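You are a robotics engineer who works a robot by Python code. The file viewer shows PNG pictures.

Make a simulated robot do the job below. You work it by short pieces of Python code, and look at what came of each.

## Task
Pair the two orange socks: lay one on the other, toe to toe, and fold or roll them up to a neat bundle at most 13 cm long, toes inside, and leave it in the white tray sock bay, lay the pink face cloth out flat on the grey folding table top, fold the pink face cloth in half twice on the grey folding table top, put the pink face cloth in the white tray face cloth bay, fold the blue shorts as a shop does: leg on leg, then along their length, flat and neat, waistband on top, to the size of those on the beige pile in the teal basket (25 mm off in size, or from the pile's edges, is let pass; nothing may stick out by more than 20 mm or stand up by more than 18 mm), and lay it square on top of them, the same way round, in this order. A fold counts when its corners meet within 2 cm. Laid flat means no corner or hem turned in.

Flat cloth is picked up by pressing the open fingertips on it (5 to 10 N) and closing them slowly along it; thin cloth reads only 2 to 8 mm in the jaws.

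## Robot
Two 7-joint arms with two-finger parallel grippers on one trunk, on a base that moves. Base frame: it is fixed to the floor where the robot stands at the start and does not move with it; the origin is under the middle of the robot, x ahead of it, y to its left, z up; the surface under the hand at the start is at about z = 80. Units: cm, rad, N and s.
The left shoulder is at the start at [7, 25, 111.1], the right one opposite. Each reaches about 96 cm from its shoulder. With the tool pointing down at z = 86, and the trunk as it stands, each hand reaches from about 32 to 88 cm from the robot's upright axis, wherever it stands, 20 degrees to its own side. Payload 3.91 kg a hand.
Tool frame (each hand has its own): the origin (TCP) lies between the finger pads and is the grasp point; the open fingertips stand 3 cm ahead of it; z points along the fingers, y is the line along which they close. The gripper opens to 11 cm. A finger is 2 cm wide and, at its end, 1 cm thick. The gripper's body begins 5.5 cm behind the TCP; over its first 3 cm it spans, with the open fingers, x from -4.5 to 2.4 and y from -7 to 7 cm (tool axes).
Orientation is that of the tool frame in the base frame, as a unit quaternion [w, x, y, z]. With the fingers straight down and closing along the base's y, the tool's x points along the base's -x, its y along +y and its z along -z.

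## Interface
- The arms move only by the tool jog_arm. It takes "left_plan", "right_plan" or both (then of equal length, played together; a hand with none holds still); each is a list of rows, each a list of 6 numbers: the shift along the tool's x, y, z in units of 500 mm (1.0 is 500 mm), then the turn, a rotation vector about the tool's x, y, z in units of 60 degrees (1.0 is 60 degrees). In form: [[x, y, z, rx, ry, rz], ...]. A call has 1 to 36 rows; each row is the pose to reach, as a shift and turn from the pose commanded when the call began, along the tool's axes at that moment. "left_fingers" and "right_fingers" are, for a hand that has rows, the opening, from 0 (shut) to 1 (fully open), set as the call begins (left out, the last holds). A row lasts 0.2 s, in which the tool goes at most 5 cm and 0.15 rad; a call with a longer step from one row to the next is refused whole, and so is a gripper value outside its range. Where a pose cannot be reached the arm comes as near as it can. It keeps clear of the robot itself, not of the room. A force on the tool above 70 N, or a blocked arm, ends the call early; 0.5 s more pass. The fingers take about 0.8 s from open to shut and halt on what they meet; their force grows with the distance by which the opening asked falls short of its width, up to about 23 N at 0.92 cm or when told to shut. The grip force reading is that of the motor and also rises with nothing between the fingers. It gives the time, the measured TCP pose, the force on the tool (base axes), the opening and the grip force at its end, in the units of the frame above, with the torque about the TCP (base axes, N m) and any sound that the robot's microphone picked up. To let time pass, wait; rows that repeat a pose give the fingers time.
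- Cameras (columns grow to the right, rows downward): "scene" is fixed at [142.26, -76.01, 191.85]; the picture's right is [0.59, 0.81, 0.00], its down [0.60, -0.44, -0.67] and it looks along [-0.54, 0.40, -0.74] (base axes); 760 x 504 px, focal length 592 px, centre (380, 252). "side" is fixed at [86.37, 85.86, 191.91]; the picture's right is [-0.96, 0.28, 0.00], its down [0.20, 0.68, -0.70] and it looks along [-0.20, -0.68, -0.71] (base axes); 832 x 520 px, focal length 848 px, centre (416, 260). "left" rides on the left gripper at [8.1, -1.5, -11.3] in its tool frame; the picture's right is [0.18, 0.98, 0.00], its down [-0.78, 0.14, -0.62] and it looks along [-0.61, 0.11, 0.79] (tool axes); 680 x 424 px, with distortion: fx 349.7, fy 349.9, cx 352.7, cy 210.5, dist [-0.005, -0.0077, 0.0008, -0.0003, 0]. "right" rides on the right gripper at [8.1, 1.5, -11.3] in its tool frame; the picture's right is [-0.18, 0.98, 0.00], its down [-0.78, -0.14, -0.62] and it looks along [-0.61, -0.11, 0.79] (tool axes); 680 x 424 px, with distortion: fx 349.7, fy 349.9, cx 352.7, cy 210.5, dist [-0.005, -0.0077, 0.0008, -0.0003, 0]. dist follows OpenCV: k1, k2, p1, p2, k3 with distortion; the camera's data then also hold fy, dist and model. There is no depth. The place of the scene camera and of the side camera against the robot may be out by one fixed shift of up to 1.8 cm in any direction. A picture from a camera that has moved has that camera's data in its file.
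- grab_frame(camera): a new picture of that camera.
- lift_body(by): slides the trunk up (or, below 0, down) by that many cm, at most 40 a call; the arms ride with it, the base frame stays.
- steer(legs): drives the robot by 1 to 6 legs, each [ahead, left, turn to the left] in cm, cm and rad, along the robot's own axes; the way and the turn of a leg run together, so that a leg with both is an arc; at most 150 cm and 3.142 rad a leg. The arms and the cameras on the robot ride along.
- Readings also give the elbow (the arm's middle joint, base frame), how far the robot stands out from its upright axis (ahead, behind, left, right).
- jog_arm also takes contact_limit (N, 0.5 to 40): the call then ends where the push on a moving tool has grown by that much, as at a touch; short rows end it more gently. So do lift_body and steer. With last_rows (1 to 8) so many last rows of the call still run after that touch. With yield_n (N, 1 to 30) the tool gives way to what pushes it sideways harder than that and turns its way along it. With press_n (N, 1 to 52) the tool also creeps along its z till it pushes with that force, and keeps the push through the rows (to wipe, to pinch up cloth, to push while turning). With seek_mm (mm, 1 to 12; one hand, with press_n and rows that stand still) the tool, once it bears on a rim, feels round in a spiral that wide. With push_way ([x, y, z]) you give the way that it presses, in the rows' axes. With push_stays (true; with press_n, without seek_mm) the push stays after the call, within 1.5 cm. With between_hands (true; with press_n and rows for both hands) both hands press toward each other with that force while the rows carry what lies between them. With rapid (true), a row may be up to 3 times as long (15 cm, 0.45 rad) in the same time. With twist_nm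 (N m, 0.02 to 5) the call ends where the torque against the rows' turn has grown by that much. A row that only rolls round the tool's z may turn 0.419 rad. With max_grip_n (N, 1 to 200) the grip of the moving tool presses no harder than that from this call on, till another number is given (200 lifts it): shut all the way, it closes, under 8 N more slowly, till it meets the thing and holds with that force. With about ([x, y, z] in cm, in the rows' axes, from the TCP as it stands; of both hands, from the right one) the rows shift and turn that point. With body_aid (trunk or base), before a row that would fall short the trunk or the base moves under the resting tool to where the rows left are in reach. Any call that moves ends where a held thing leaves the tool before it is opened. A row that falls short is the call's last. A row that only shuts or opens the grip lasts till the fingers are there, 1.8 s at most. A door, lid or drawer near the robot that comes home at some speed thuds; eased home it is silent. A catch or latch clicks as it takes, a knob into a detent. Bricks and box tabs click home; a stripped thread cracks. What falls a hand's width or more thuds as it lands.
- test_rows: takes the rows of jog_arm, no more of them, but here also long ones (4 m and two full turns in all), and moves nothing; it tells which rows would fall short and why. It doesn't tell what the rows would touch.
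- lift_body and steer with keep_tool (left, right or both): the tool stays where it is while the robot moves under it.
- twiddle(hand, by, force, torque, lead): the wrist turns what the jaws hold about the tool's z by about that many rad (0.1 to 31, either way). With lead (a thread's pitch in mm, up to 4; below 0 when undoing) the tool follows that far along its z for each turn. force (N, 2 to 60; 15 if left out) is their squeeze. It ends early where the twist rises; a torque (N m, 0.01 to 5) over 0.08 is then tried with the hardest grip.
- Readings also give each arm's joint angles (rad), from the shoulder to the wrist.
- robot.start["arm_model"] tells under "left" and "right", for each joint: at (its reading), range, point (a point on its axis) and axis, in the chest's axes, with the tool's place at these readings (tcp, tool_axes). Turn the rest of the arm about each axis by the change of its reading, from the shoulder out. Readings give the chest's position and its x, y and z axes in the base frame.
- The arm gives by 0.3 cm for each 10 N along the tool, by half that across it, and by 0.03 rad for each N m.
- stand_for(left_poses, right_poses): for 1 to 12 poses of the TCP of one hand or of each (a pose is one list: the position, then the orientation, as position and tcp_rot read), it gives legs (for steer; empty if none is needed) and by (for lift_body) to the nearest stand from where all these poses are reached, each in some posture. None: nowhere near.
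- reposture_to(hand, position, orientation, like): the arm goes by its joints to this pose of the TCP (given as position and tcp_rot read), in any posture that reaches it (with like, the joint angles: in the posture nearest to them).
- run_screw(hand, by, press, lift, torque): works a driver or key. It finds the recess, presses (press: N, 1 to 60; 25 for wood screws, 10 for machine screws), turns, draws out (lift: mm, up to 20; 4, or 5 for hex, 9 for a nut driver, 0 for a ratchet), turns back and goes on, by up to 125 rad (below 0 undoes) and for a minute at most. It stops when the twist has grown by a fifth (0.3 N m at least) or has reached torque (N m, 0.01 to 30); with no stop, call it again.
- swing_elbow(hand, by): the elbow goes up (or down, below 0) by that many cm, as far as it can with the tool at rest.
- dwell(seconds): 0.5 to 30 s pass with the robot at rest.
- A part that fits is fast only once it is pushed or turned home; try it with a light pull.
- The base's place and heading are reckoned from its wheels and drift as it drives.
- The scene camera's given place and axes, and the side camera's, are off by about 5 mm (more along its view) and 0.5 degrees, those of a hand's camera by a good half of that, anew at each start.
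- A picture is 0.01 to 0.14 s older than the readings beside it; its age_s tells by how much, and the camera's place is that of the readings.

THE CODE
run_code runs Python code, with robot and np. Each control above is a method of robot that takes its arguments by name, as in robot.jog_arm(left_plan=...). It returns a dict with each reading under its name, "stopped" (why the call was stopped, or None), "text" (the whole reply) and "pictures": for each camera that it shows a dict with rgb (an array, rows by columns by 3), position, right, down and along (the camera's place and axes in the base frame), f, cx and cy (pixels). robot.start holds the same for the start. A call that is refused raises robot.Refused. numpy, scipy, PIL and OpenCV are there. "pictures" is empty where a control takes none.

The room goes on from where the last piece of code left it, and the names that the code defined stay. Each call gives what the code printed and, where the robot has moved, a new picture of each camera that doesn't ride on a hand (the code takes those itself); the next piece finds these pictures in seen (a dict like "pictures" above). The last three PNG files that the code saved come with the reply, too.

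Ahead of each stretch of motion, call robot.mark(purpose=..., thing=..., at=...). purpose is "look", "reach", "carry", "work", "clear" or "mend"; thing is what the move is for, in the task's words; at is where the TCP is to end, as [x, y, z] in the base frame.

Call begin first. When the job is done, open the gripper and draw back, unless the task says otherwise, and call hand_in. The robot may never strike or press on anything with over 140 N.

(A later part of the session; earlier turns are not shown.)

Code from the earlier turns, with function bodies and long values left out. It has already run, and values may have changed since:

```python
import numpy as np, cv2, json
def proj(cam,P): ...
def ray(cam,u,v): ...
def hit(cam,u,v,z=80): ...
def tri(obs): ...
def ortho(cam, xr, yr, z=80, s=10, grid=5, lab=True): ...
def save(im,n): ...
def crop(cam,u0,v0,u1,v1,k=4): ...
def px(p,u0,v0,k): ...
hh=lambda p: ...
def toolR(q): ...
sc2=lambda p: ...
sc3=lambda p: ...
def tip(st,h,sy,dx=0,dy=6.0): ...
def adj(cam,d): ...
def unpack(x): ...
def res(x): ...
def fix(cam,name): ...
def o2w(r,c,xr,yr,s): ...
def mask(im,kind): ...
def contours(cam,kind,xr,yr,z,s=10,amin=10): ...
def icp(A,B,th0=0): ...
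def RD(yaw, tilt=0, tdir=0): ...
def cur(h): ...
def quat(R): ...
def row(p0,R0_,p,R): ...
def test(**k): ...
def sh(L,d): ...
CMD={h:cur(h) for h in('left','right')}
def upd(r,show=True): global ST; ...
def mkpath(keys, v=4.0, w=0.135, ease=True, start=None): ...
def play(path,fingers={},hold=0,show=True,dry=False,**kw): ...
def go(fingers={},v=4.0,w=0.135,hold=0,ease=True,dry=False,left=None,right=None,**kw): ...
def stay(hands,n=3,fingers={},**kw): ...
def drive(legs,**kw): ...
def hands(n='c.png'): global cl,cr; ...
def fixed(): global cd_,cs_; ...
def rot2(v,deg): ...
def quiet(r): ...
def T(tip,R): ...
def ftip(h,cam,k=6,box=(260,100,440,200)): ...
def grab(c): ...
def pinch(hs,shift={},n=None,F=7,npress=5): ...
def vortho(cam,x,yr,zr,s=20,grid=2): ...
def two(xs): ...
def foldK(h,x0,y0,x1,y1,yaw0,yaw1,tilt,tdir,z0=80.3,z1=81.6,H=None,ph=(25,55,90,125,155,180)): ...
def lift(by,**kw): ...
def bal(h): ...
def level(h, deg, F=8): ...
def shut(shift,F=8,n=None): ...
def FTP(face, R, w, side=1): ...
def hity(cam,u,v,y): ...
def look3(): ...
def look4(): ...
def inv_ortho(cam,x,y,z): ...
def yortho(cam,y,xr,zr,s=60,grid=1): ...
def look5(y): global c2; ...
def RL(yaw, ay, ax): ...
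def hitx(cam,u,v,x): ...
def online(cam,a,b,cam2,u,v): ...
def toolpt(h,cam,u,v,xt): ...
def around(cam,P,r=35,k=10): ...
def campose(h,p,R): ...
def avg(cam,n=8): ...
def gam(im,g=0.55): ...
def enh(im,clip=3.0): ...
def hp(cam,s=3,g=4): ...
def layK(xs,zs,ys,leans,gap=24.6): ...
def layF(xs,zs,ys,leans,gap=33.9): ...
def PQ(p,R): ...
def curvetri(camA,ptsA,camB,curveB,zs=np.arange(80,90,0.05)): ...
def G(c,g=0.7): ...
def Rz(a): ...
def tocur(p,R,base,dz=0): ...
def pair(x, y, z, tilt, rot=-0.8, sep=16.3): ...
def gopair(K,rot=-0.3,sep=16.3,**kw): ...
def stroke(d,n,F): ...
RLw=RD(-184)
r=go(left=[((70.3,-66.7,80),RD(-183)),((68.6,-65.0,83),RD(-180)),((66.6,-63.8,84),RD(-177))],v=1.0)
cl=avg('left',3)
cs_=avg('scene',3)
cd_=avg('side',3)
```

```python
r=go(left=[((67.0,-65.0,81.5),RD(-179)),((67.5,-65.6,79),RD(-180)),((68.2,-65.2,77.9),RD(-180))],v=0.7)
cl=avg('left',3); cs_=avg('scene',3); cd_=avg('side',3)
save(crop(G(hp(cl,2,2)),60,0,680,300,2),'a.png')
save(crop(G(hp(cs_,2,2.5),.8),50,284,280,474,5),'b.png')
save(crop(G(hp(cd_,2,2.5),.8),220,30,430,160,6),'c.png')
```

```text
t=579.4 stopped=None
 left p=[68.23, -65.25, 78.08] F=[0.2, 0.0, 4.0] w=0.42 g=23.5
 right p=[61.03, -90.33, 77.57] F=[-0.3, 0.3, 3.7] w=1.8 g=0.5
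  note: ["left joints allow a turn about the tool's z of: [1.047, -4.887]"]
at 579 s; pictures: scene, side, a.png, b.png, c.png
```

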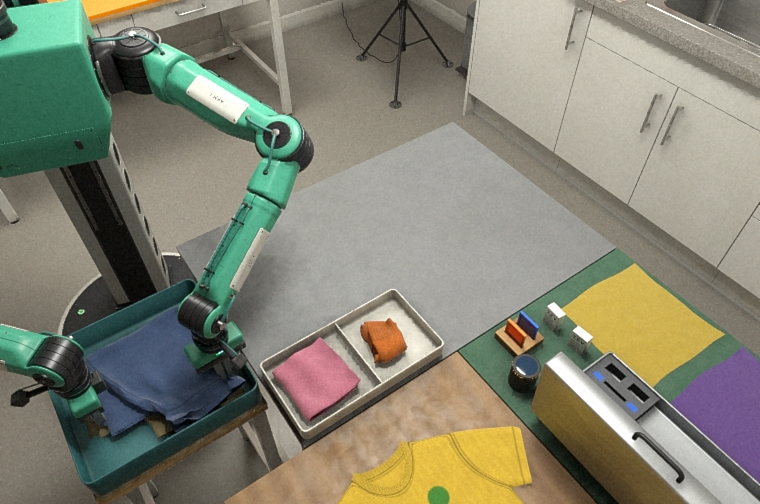

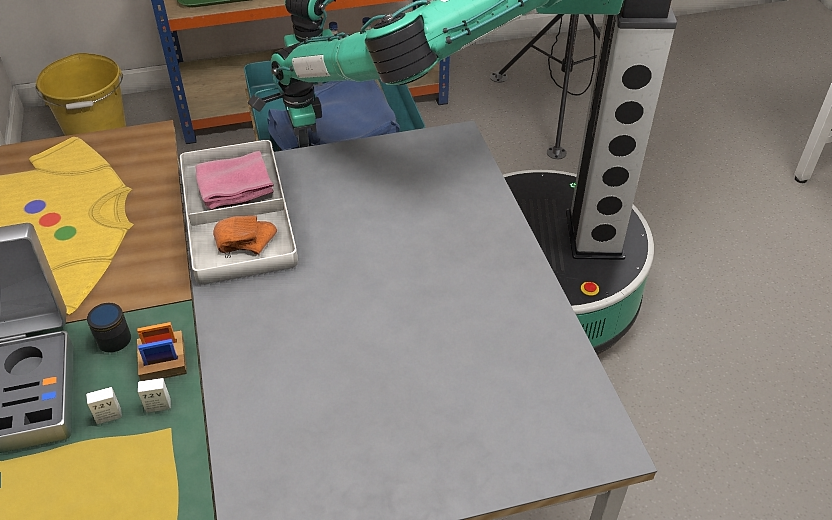

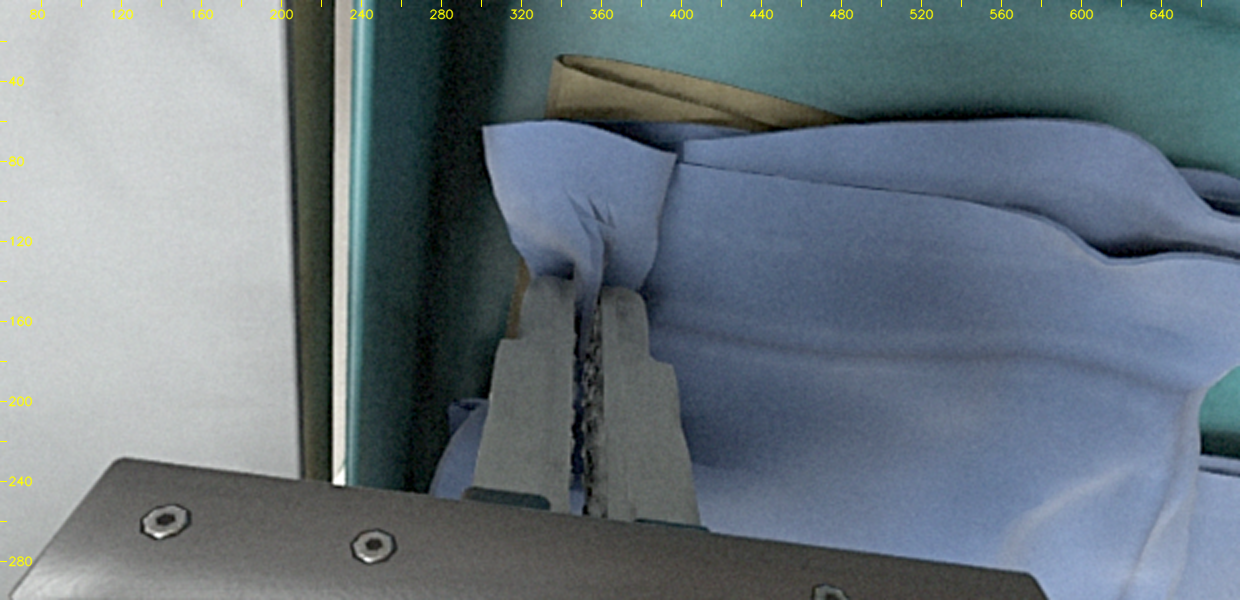

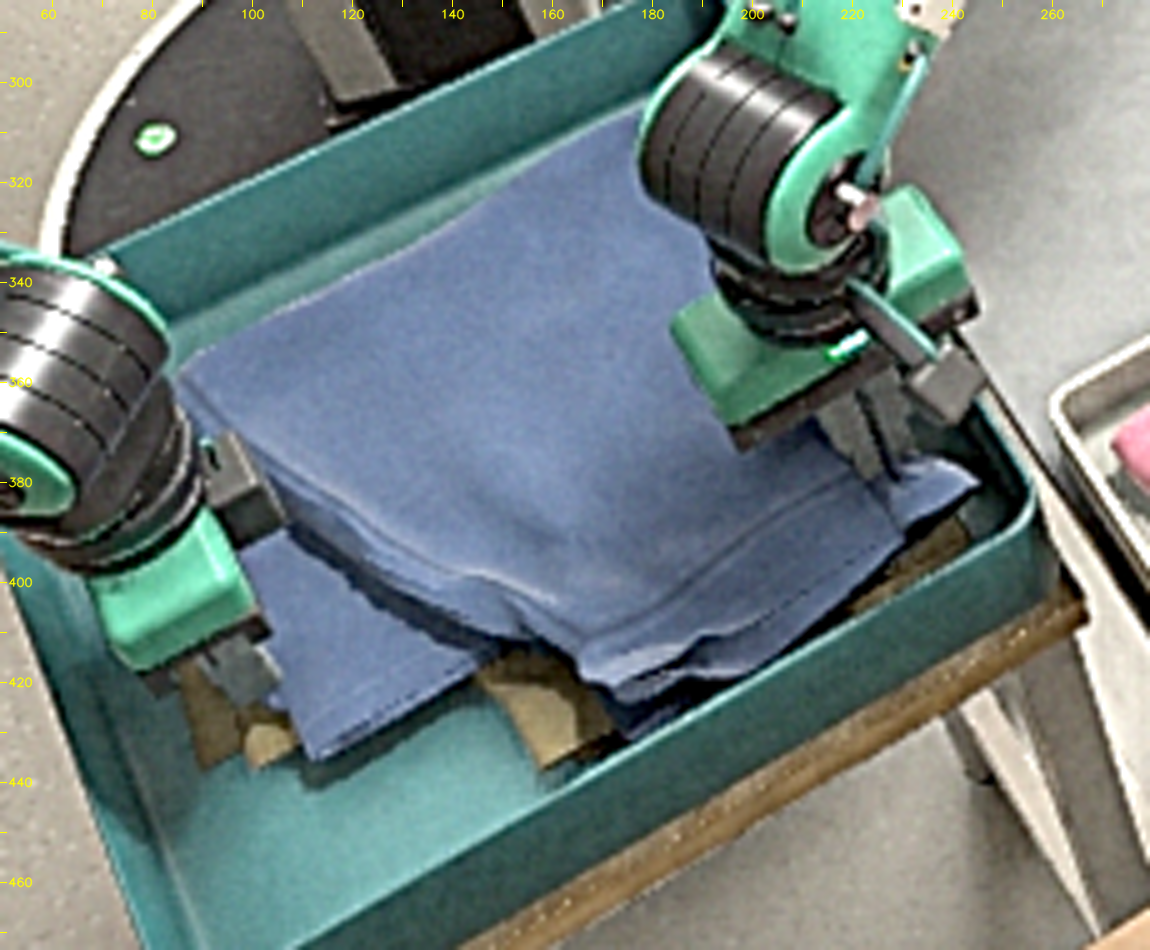

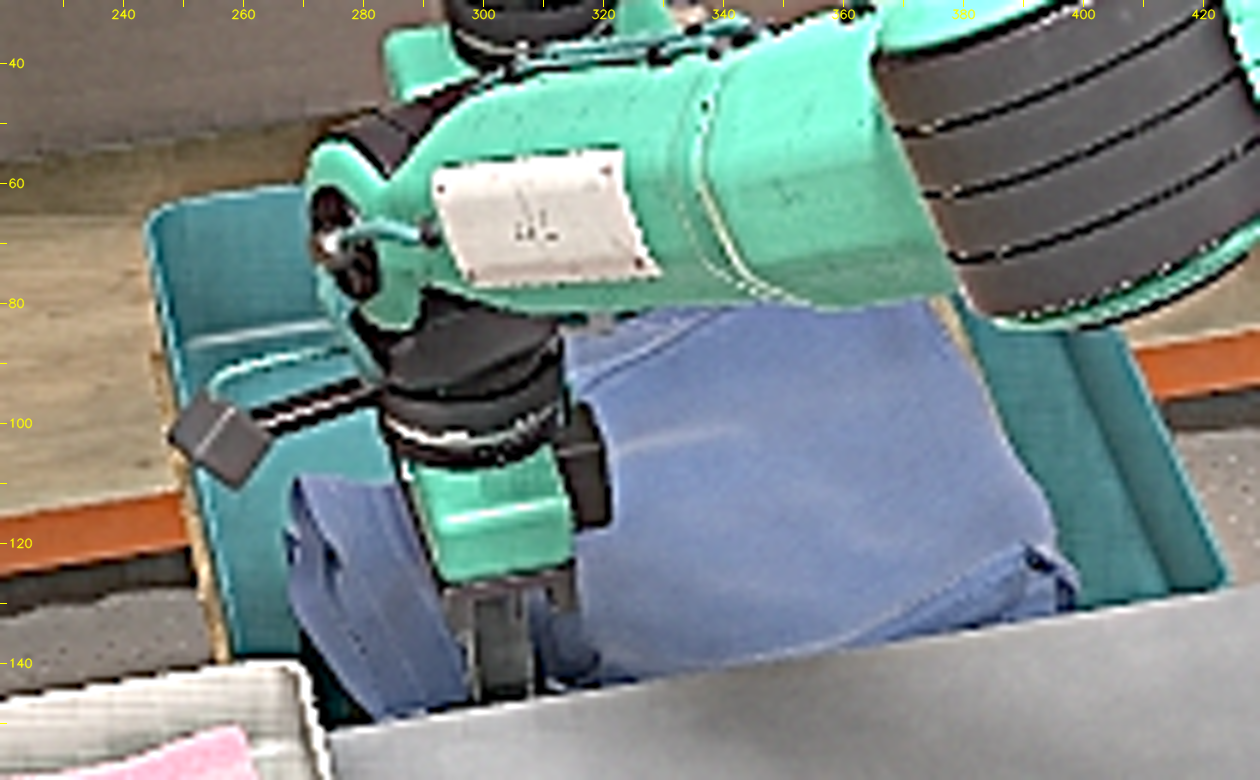

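```python
print('top corner',tri([(cs_,174,423),(cd_,268,109)]),'lower',tri([(cs_,175,431),(cd_,267,119)]))
robot.mark(purpose='mend',thing='blue shorts: take the right end of the waistband',at=[71.5,-79,78])
RLt=RD(-180,20,-90)
kw=dict(left=[T((68.2,-65.2,75.6),RD(-180,6,-90)),T((68.2,-65.2,76.3),RD(-180,14,-90)),T((68.2,-65.2,76.6),RLt)],
        right=[((61.3,-90,81.5),RD(-262)),((67.5,-85.5,84.5),RD(-215)),T((71.5,-80.3,79.8),RD(-180,6,90))])
r=go(dry=True,**kw)
if 'every row' in r['text']:
    r=go(fingers={},v=2.5,**kw)
    hands(); cl=avg('left',3); cr=avg('right',3)
    save(crop(G(hp(cr,2,2)),0,0,620,300,2),'a.png')
    save(np.hstack([ortho(G(hp(cl,2,2)),(58,80),(-86,-58),74.5,24),ortho(G(hp(cr,2,2)),(58,80),(-92,-64),74.5,24)]),'b.png')
```

```text
top corner (array([ 74.32308132, -77.96799055,  77.60492201]), [0.12, 0.12]) lower (array([ 74.64180497, -78.48816713,  74.75336087]), [0.13, 0.13])
14 rows: every row is in reach
t=582.7 stopped=None
 left p=[68.25, -64.16, 79.4] F=[-0.1, 0.4, -0.3] w=0.42 g=23.2
 right p=[71.55, -80.58, 82.72] F=[-0.4, -0.1, 0.3] w=1.77 g=0.1
  note: ["left joints allow a turn about the tool's z of: [0.698, -5.411]", "right joints allow a turn about the tool's z of: [2.443, -3.491]"]
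at 583 s; pictures: scene, side, c.png, a.png, b.png
```

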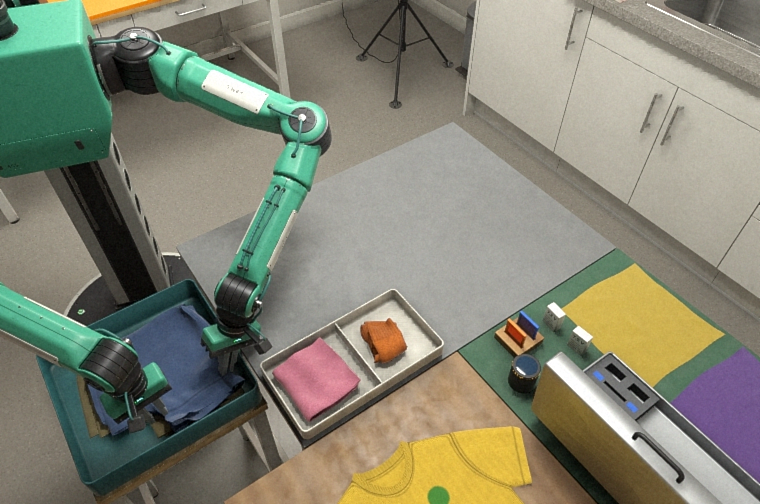

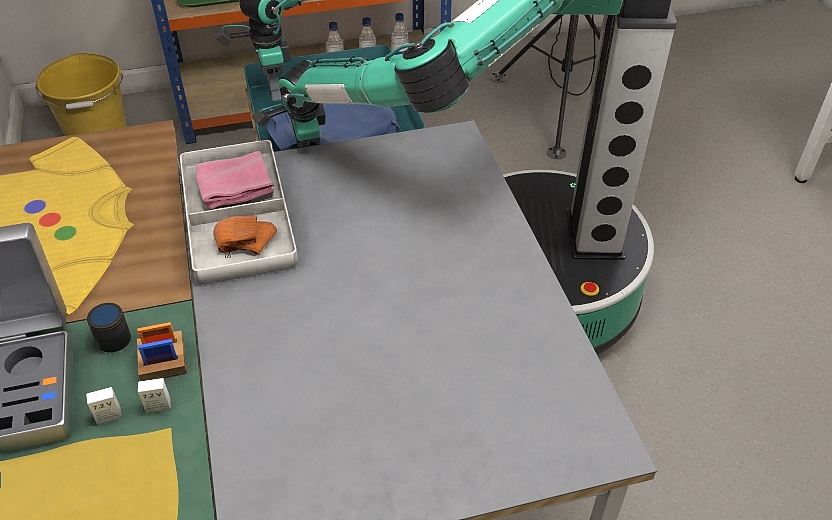

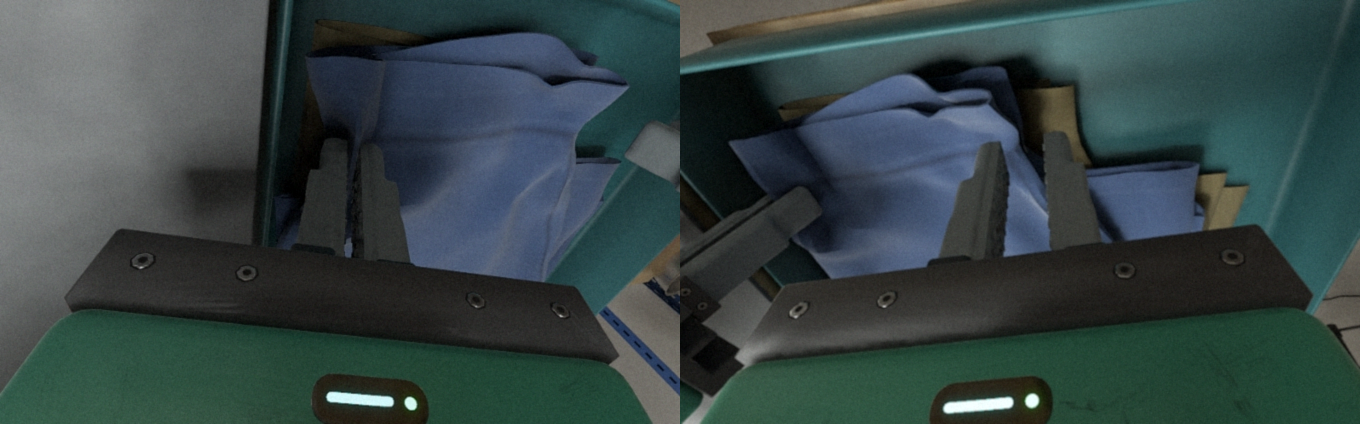

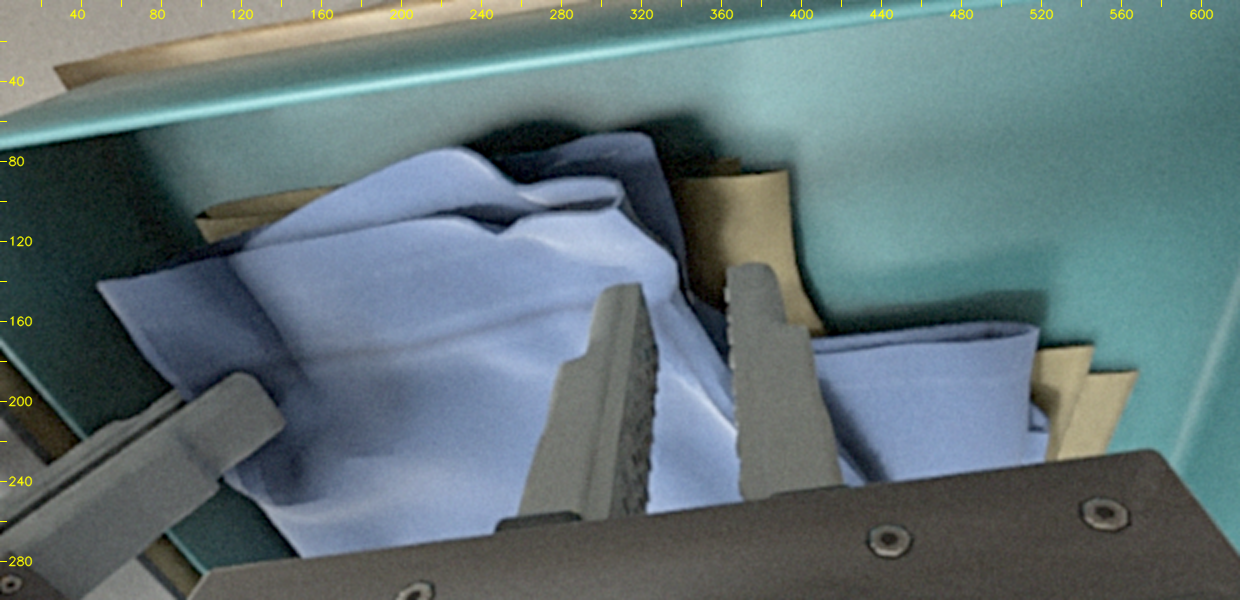

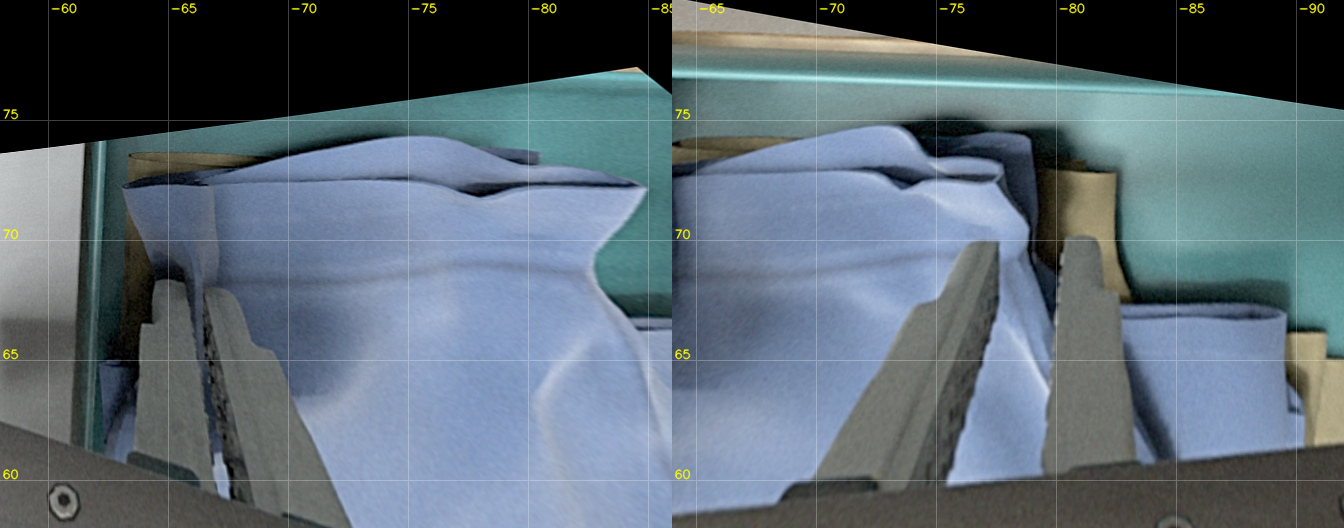

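```python
RRw=RD(-180,5,90)
kw=dict(right=[T((71.4,-78.9,77.5),RRw),T((71.4,-78.5,74.85),RRw)])
r=go(dry=True,**kw)
if 'every row' in r['text']:
    r=go(fingers={'right':3.7},v=0.9,**kw)
    r=stay(['right'],3,press_n=5,push_stays=True)
    print(bal('right'))
    hands(); cr=avg('right',3)
    save(crop(G(hp(cr,2,2)),160,20,500,240,3),'a.png')
```

```text
3 rows: every row is in reach
t=585.2 stopped=None
 left p=[68.24, -64.17, 79.39] F=[0.2, 0.3, -0.2] w=0.42 g=23.2
 right p=[71.45, -78.75, 77.74] F=[0.3, -0.2, 1.4] w=3.7 g=0.1
  note: ["right joints allow a turn about the tool's z of: [2.618, -3.316]"]
t=586.0 stopped=None
 left p=[68.24, -64.18, 79.41] F=[0.0, 0.3, -0.2] w=0.42 g=22.6
 right p=[71.41, -78.7, 77.64] F=[0.6, -0.8, 3.6] w=3.67 g=0.0
  note: ["right joints allow a turn about the tool's z of: [2.618, -3.316]"]
(array([ 2.56, -2.03]), array([ 0. , -1. , -0.1]))
at 586 s; pictures: scene, side, c.png, a.png
```

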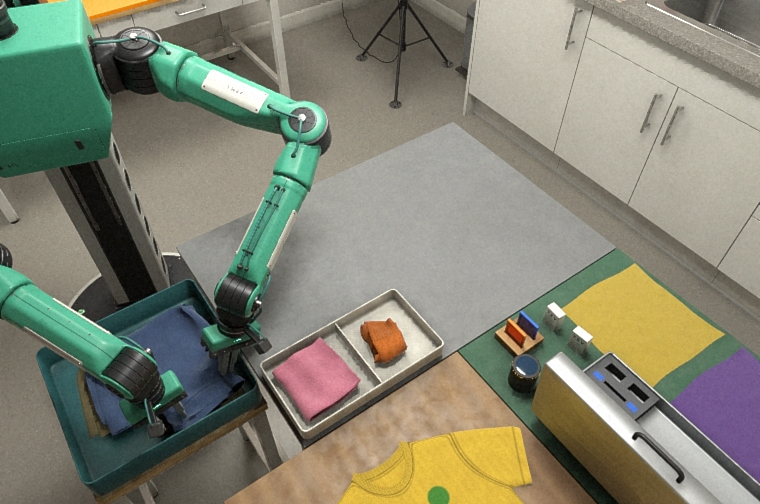

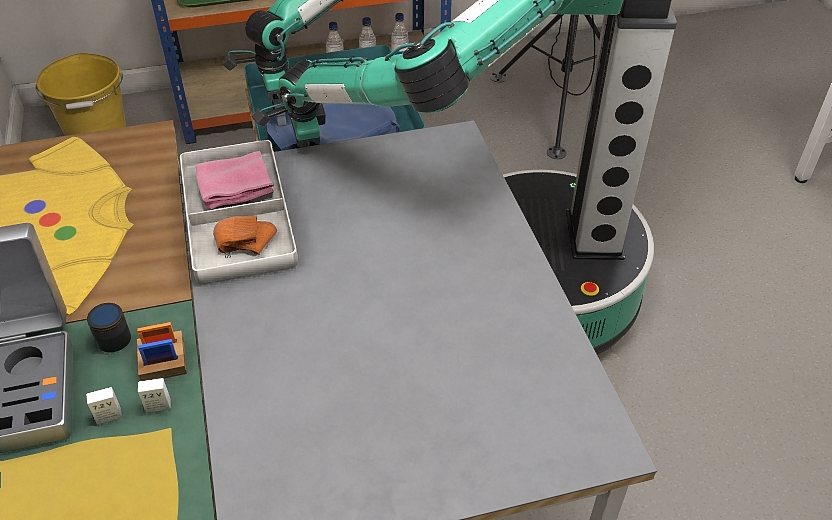

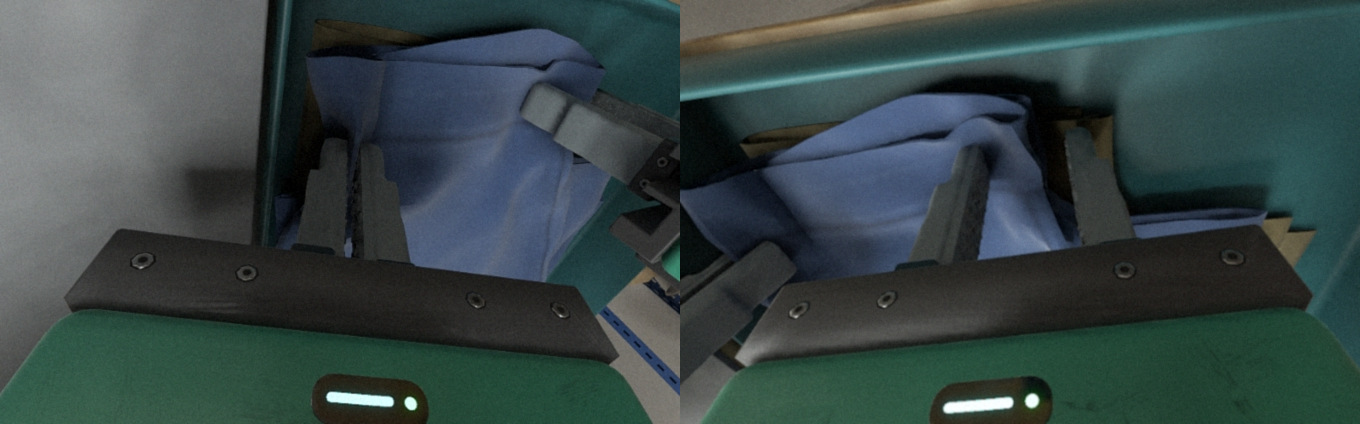

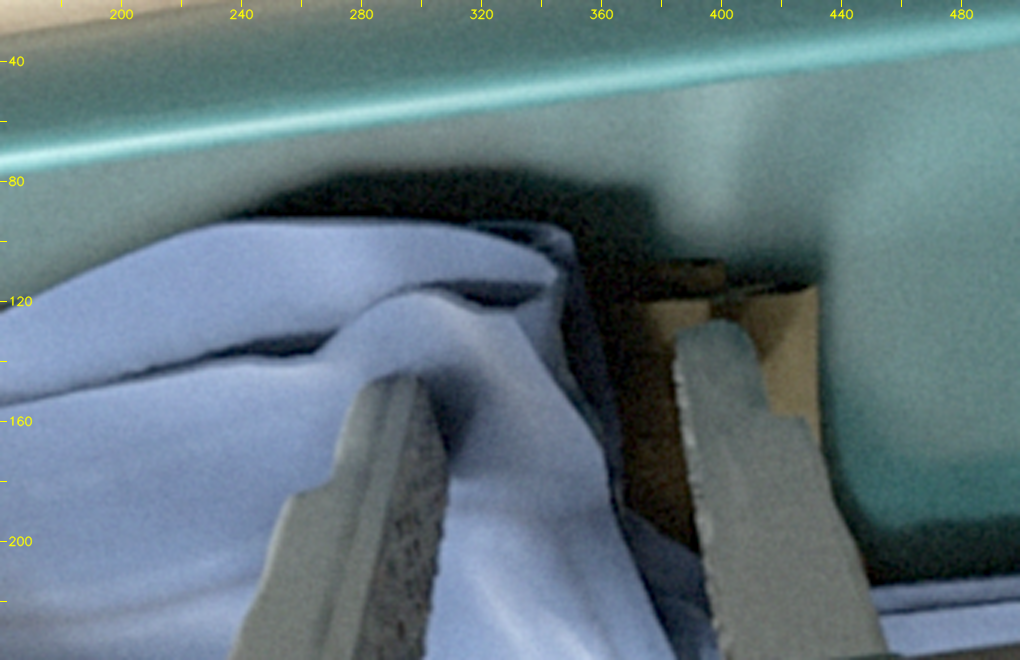

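```python
p0,R0_=CMD['right']; tip0=p0+3*R0_[:,2]; n=8
path={'right':[T(tip0+np.array([0,1.15*min(1,(i+1.5)/n),0]),RD(-180,5+4*min(1,(i+1)/3),90)) for i in range(n)]}
r=play(path,fingers={'right':0},press_n=5,max_grip_n=7)
r=stay(['right'],4,fingers={'right':0},press_n=4,max_grip_n=200)
hands(); cr=avg('right',3)
save(crop(G(hp(cr,2,2)),160,20,500,240,3),'a.png')
```

```text
t=588.3 stopped=None
 left p=[68.23, -64.16, 79.4] F=[0.4, 0.3, -0.5] w=0.42 g=22.8
 right p=[71.46, -77.7, 77.72] F=[0.4, 0.1, 6.4] w=1.07 g=5.6
  note: ["right joints allow a turn about the tool's z of: [2.618, -3.316]"]
t=589.7 stopped=None
 left p=[68.21, -64.18, 79.43] F=[0.4, 0.3, -0.6] w=0.42 g=23.3
 right p=[71.46, -77.69, 77.98] F=[-0.4, 0.7, 5.8] w=0.68 g=12.9
  note: ["right joints allow a turn about the tool's z of: [2.618, -3.316]"]
at 590 s; pictures: scene, side, c.png, a.png
```

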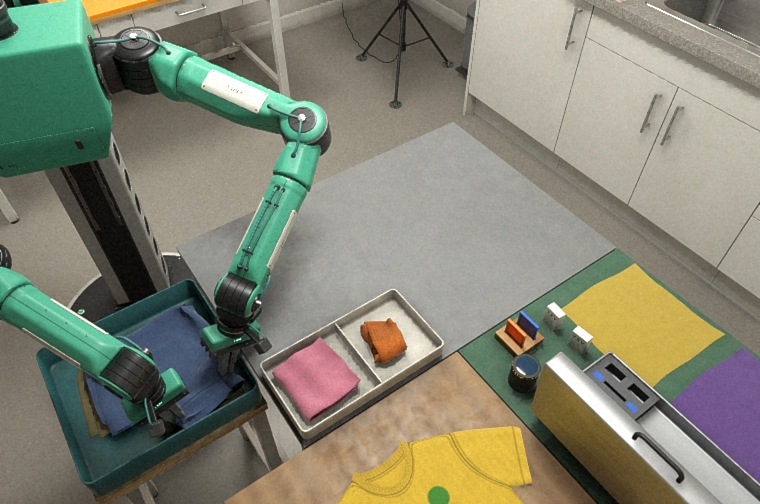

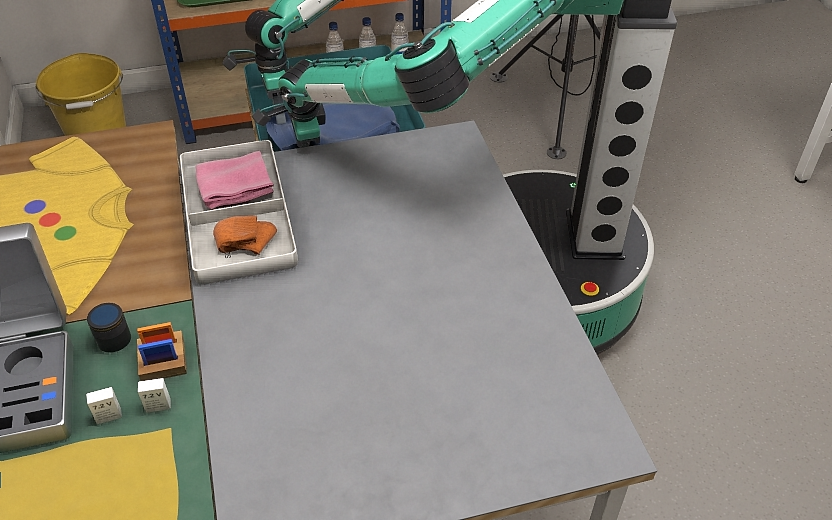

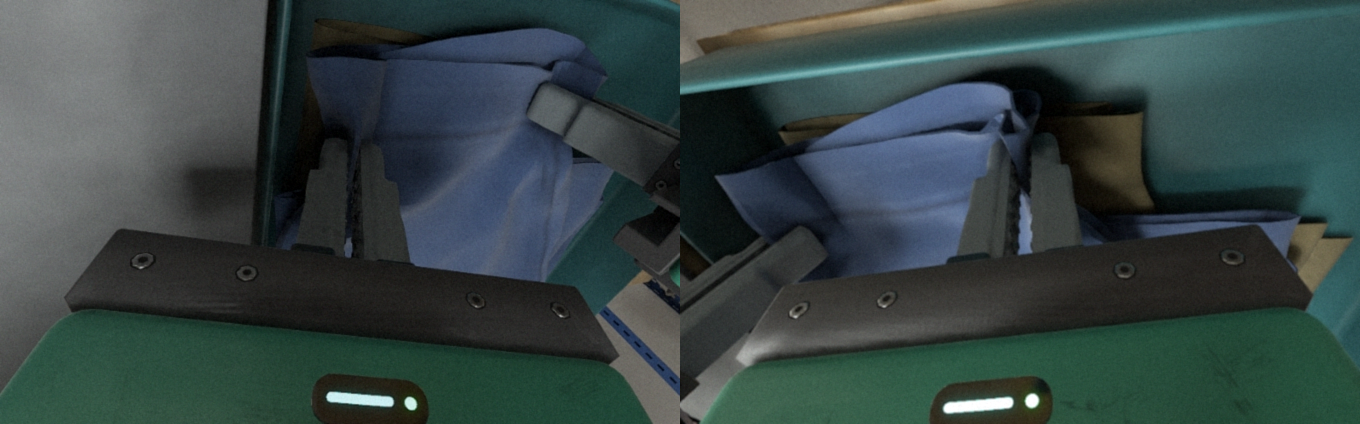

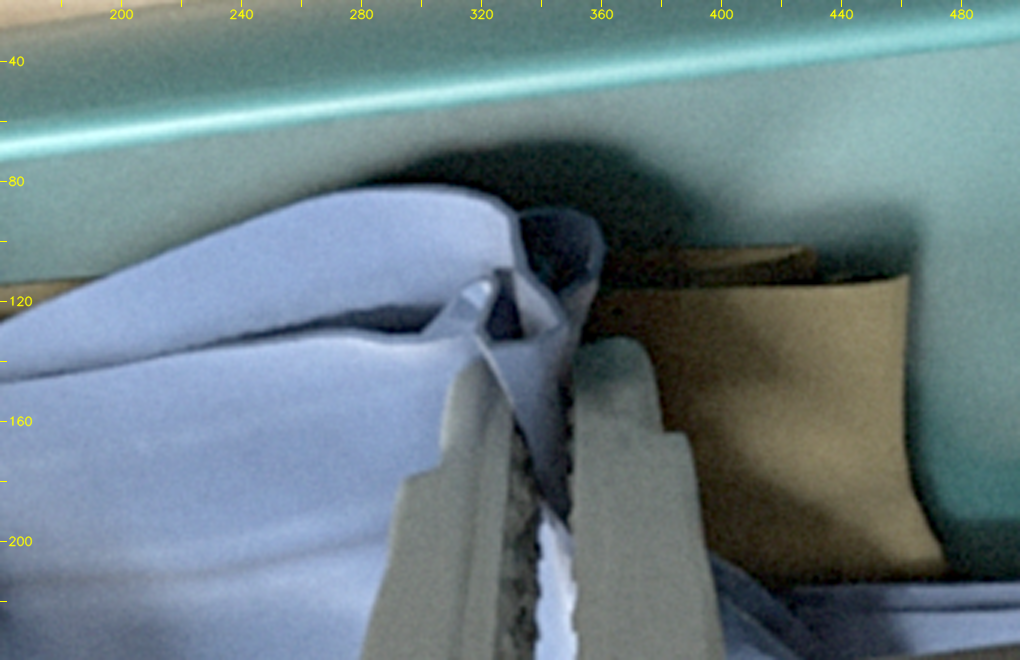

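```python
robot.mark(purpose='mend',thing='blue shorts: draw the waistband out straight',at=[71.2,-81.5,79])
RRx=RD(-180,14,90)
r=go(right=[T((71.4,-77.7,75.7),RD(-180,11,90)),T((71.2,-80.3,76.0),RRx)],v=0.8)
hands(); cr=avg('right',3); cs_=avg('scene',3)
save(crop(G(hp(cr,2,2)),0,0,620,300,2),'a.png')
save(crop(G(hp(cs_,2,2.5),.8),50,284,280,474,5),'b.png')
```

```text
t=591.5 stopped=None
 left p=[68.24, -64.67, 79.48] F=[0.9, -11.7, -1.3] w=0.45 g=23.2
 right p=[71.04, -80.57, 78.92] F=[-1.1, 12.6, 0.7] w=0.55 g=23.3
  note: ["right joints allow a turn about the tool's z of: [2.618, -3.316]"]
at 591 s; pictures: scene, side, c.png, a.png, b.png
```

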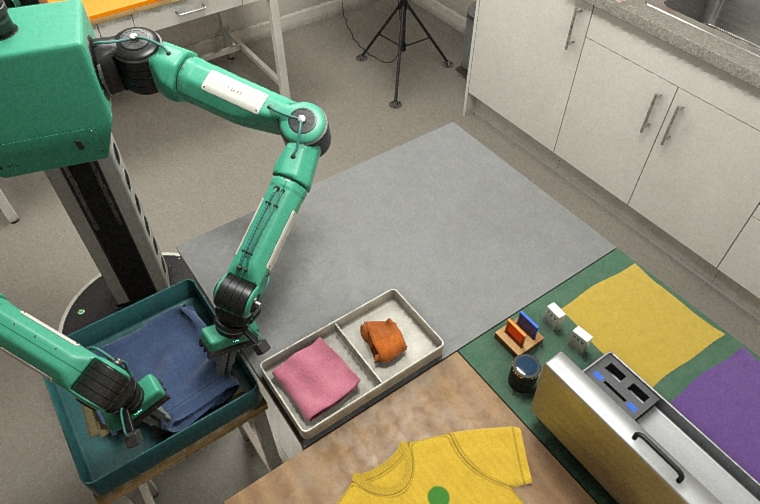

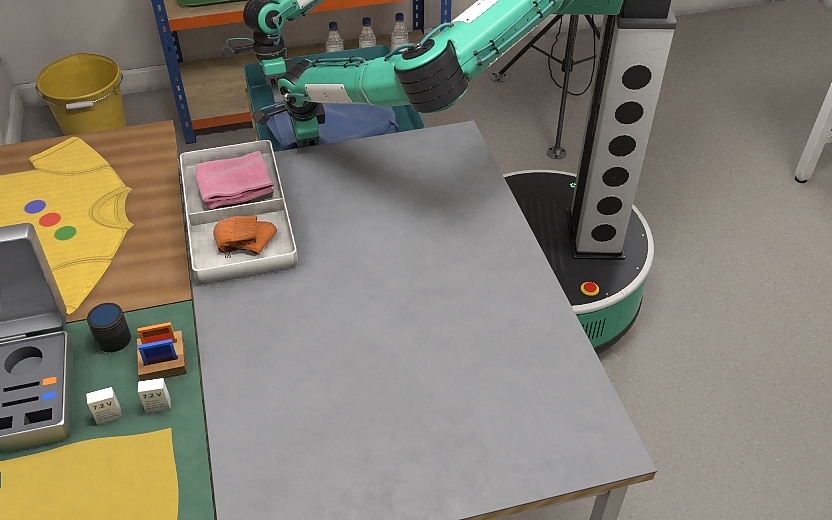

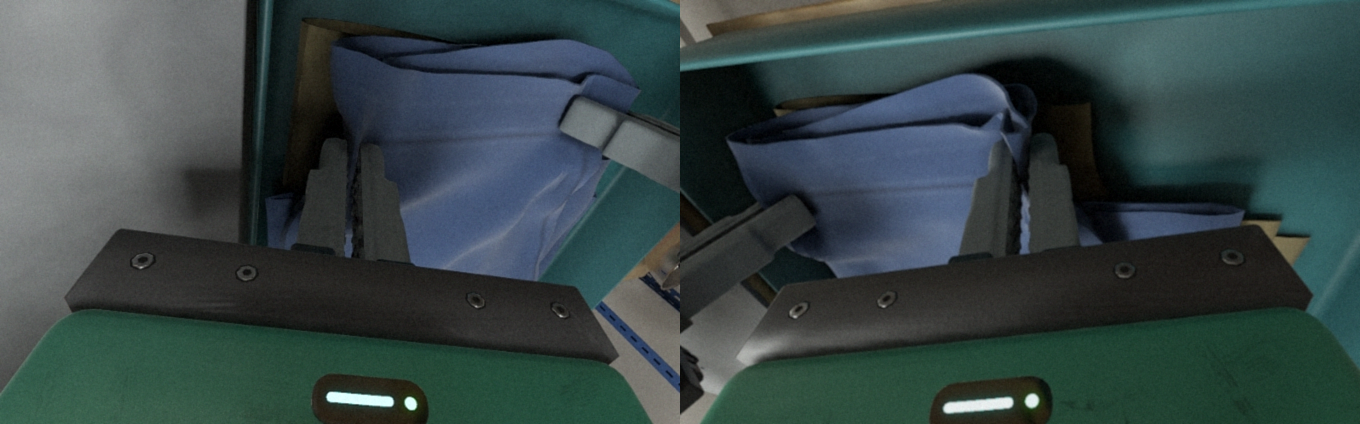

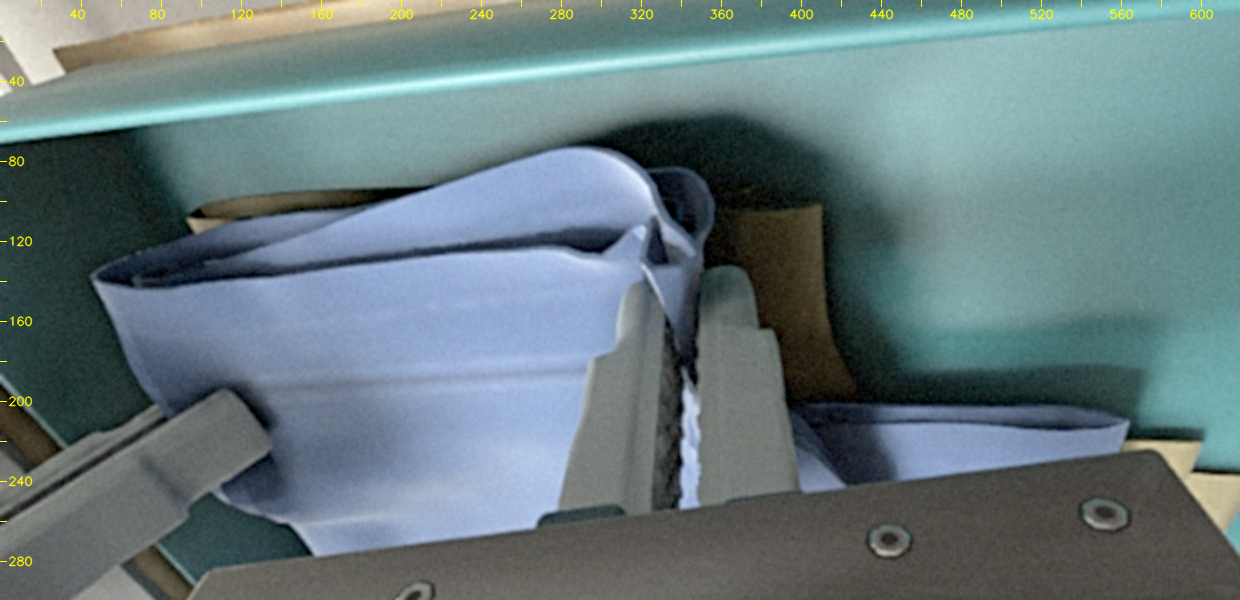

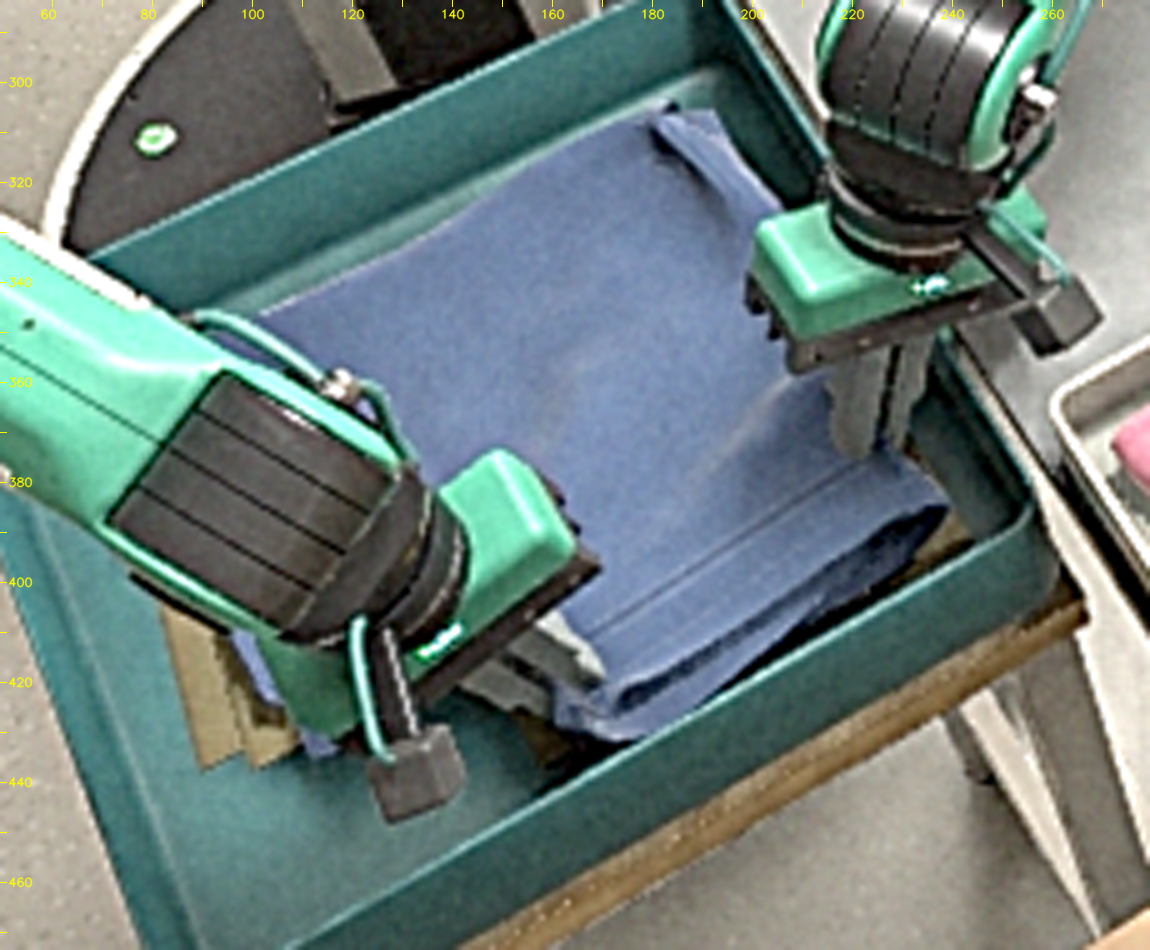

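```python
r=go(left=[T((68.3,-67.2,76.4),RLt),T((68.3,-69.1,75.7),RLt)],right=[T((71.1,-80.7,75.9),RRx),T((70.9,-82.4,75.1),RD(-180,10,90))],v=0.8)
robot.mark(purpose='mend',thing='blue shorts: press the curled end of the waistband flat',at=[71.8,-86,76.3])
RRv=RD(-180,4,90)
r=go(right=[T((70.9,-83.4,75.2),RD(-180,7,90))],fingers={'right':2.4},v=0.35)
hands(); cr=avg('right',3); cs_=avg('scene',3)
save(crop(G(hp(cr,2,2)),160,20,500,240,3),'a.png')
save(crop(G(hp(cs_,2,2.5),.8),50,284,280,474,5),'b.png')
```

```text
t=593.3 stopped=None
 left p=[68.34, -68.06, 78.47] F=[0.5, -0.1, 0.2] w=0.42 g=23.0
 right p=[70.81, -82.92, 78.12] F=[-0.3, 3.6, 4.0] w=0.55 g=22.6
  note: ["left joints allow a turn about the tool's z of: [0.873, -5.061]", "right joints allow a turn about the tool's z of: [2.618, -3.316]"]
t=594.6 stopped=None
 left p=[68.36, -68.1, 78.46] F=[0.5, 0.0, 0.2] w=0.42 g=22.7
 right p=[70.8, -83.84, 78.04] F=[-0.1, 1.4, 0.1] w=2.38 g=0.6
  note: ["right joints allow a turn about the tool's z of: [2.618, -3.316]"]
at 595 s; pictures: scene, side, c.png, a.png, b.png
```

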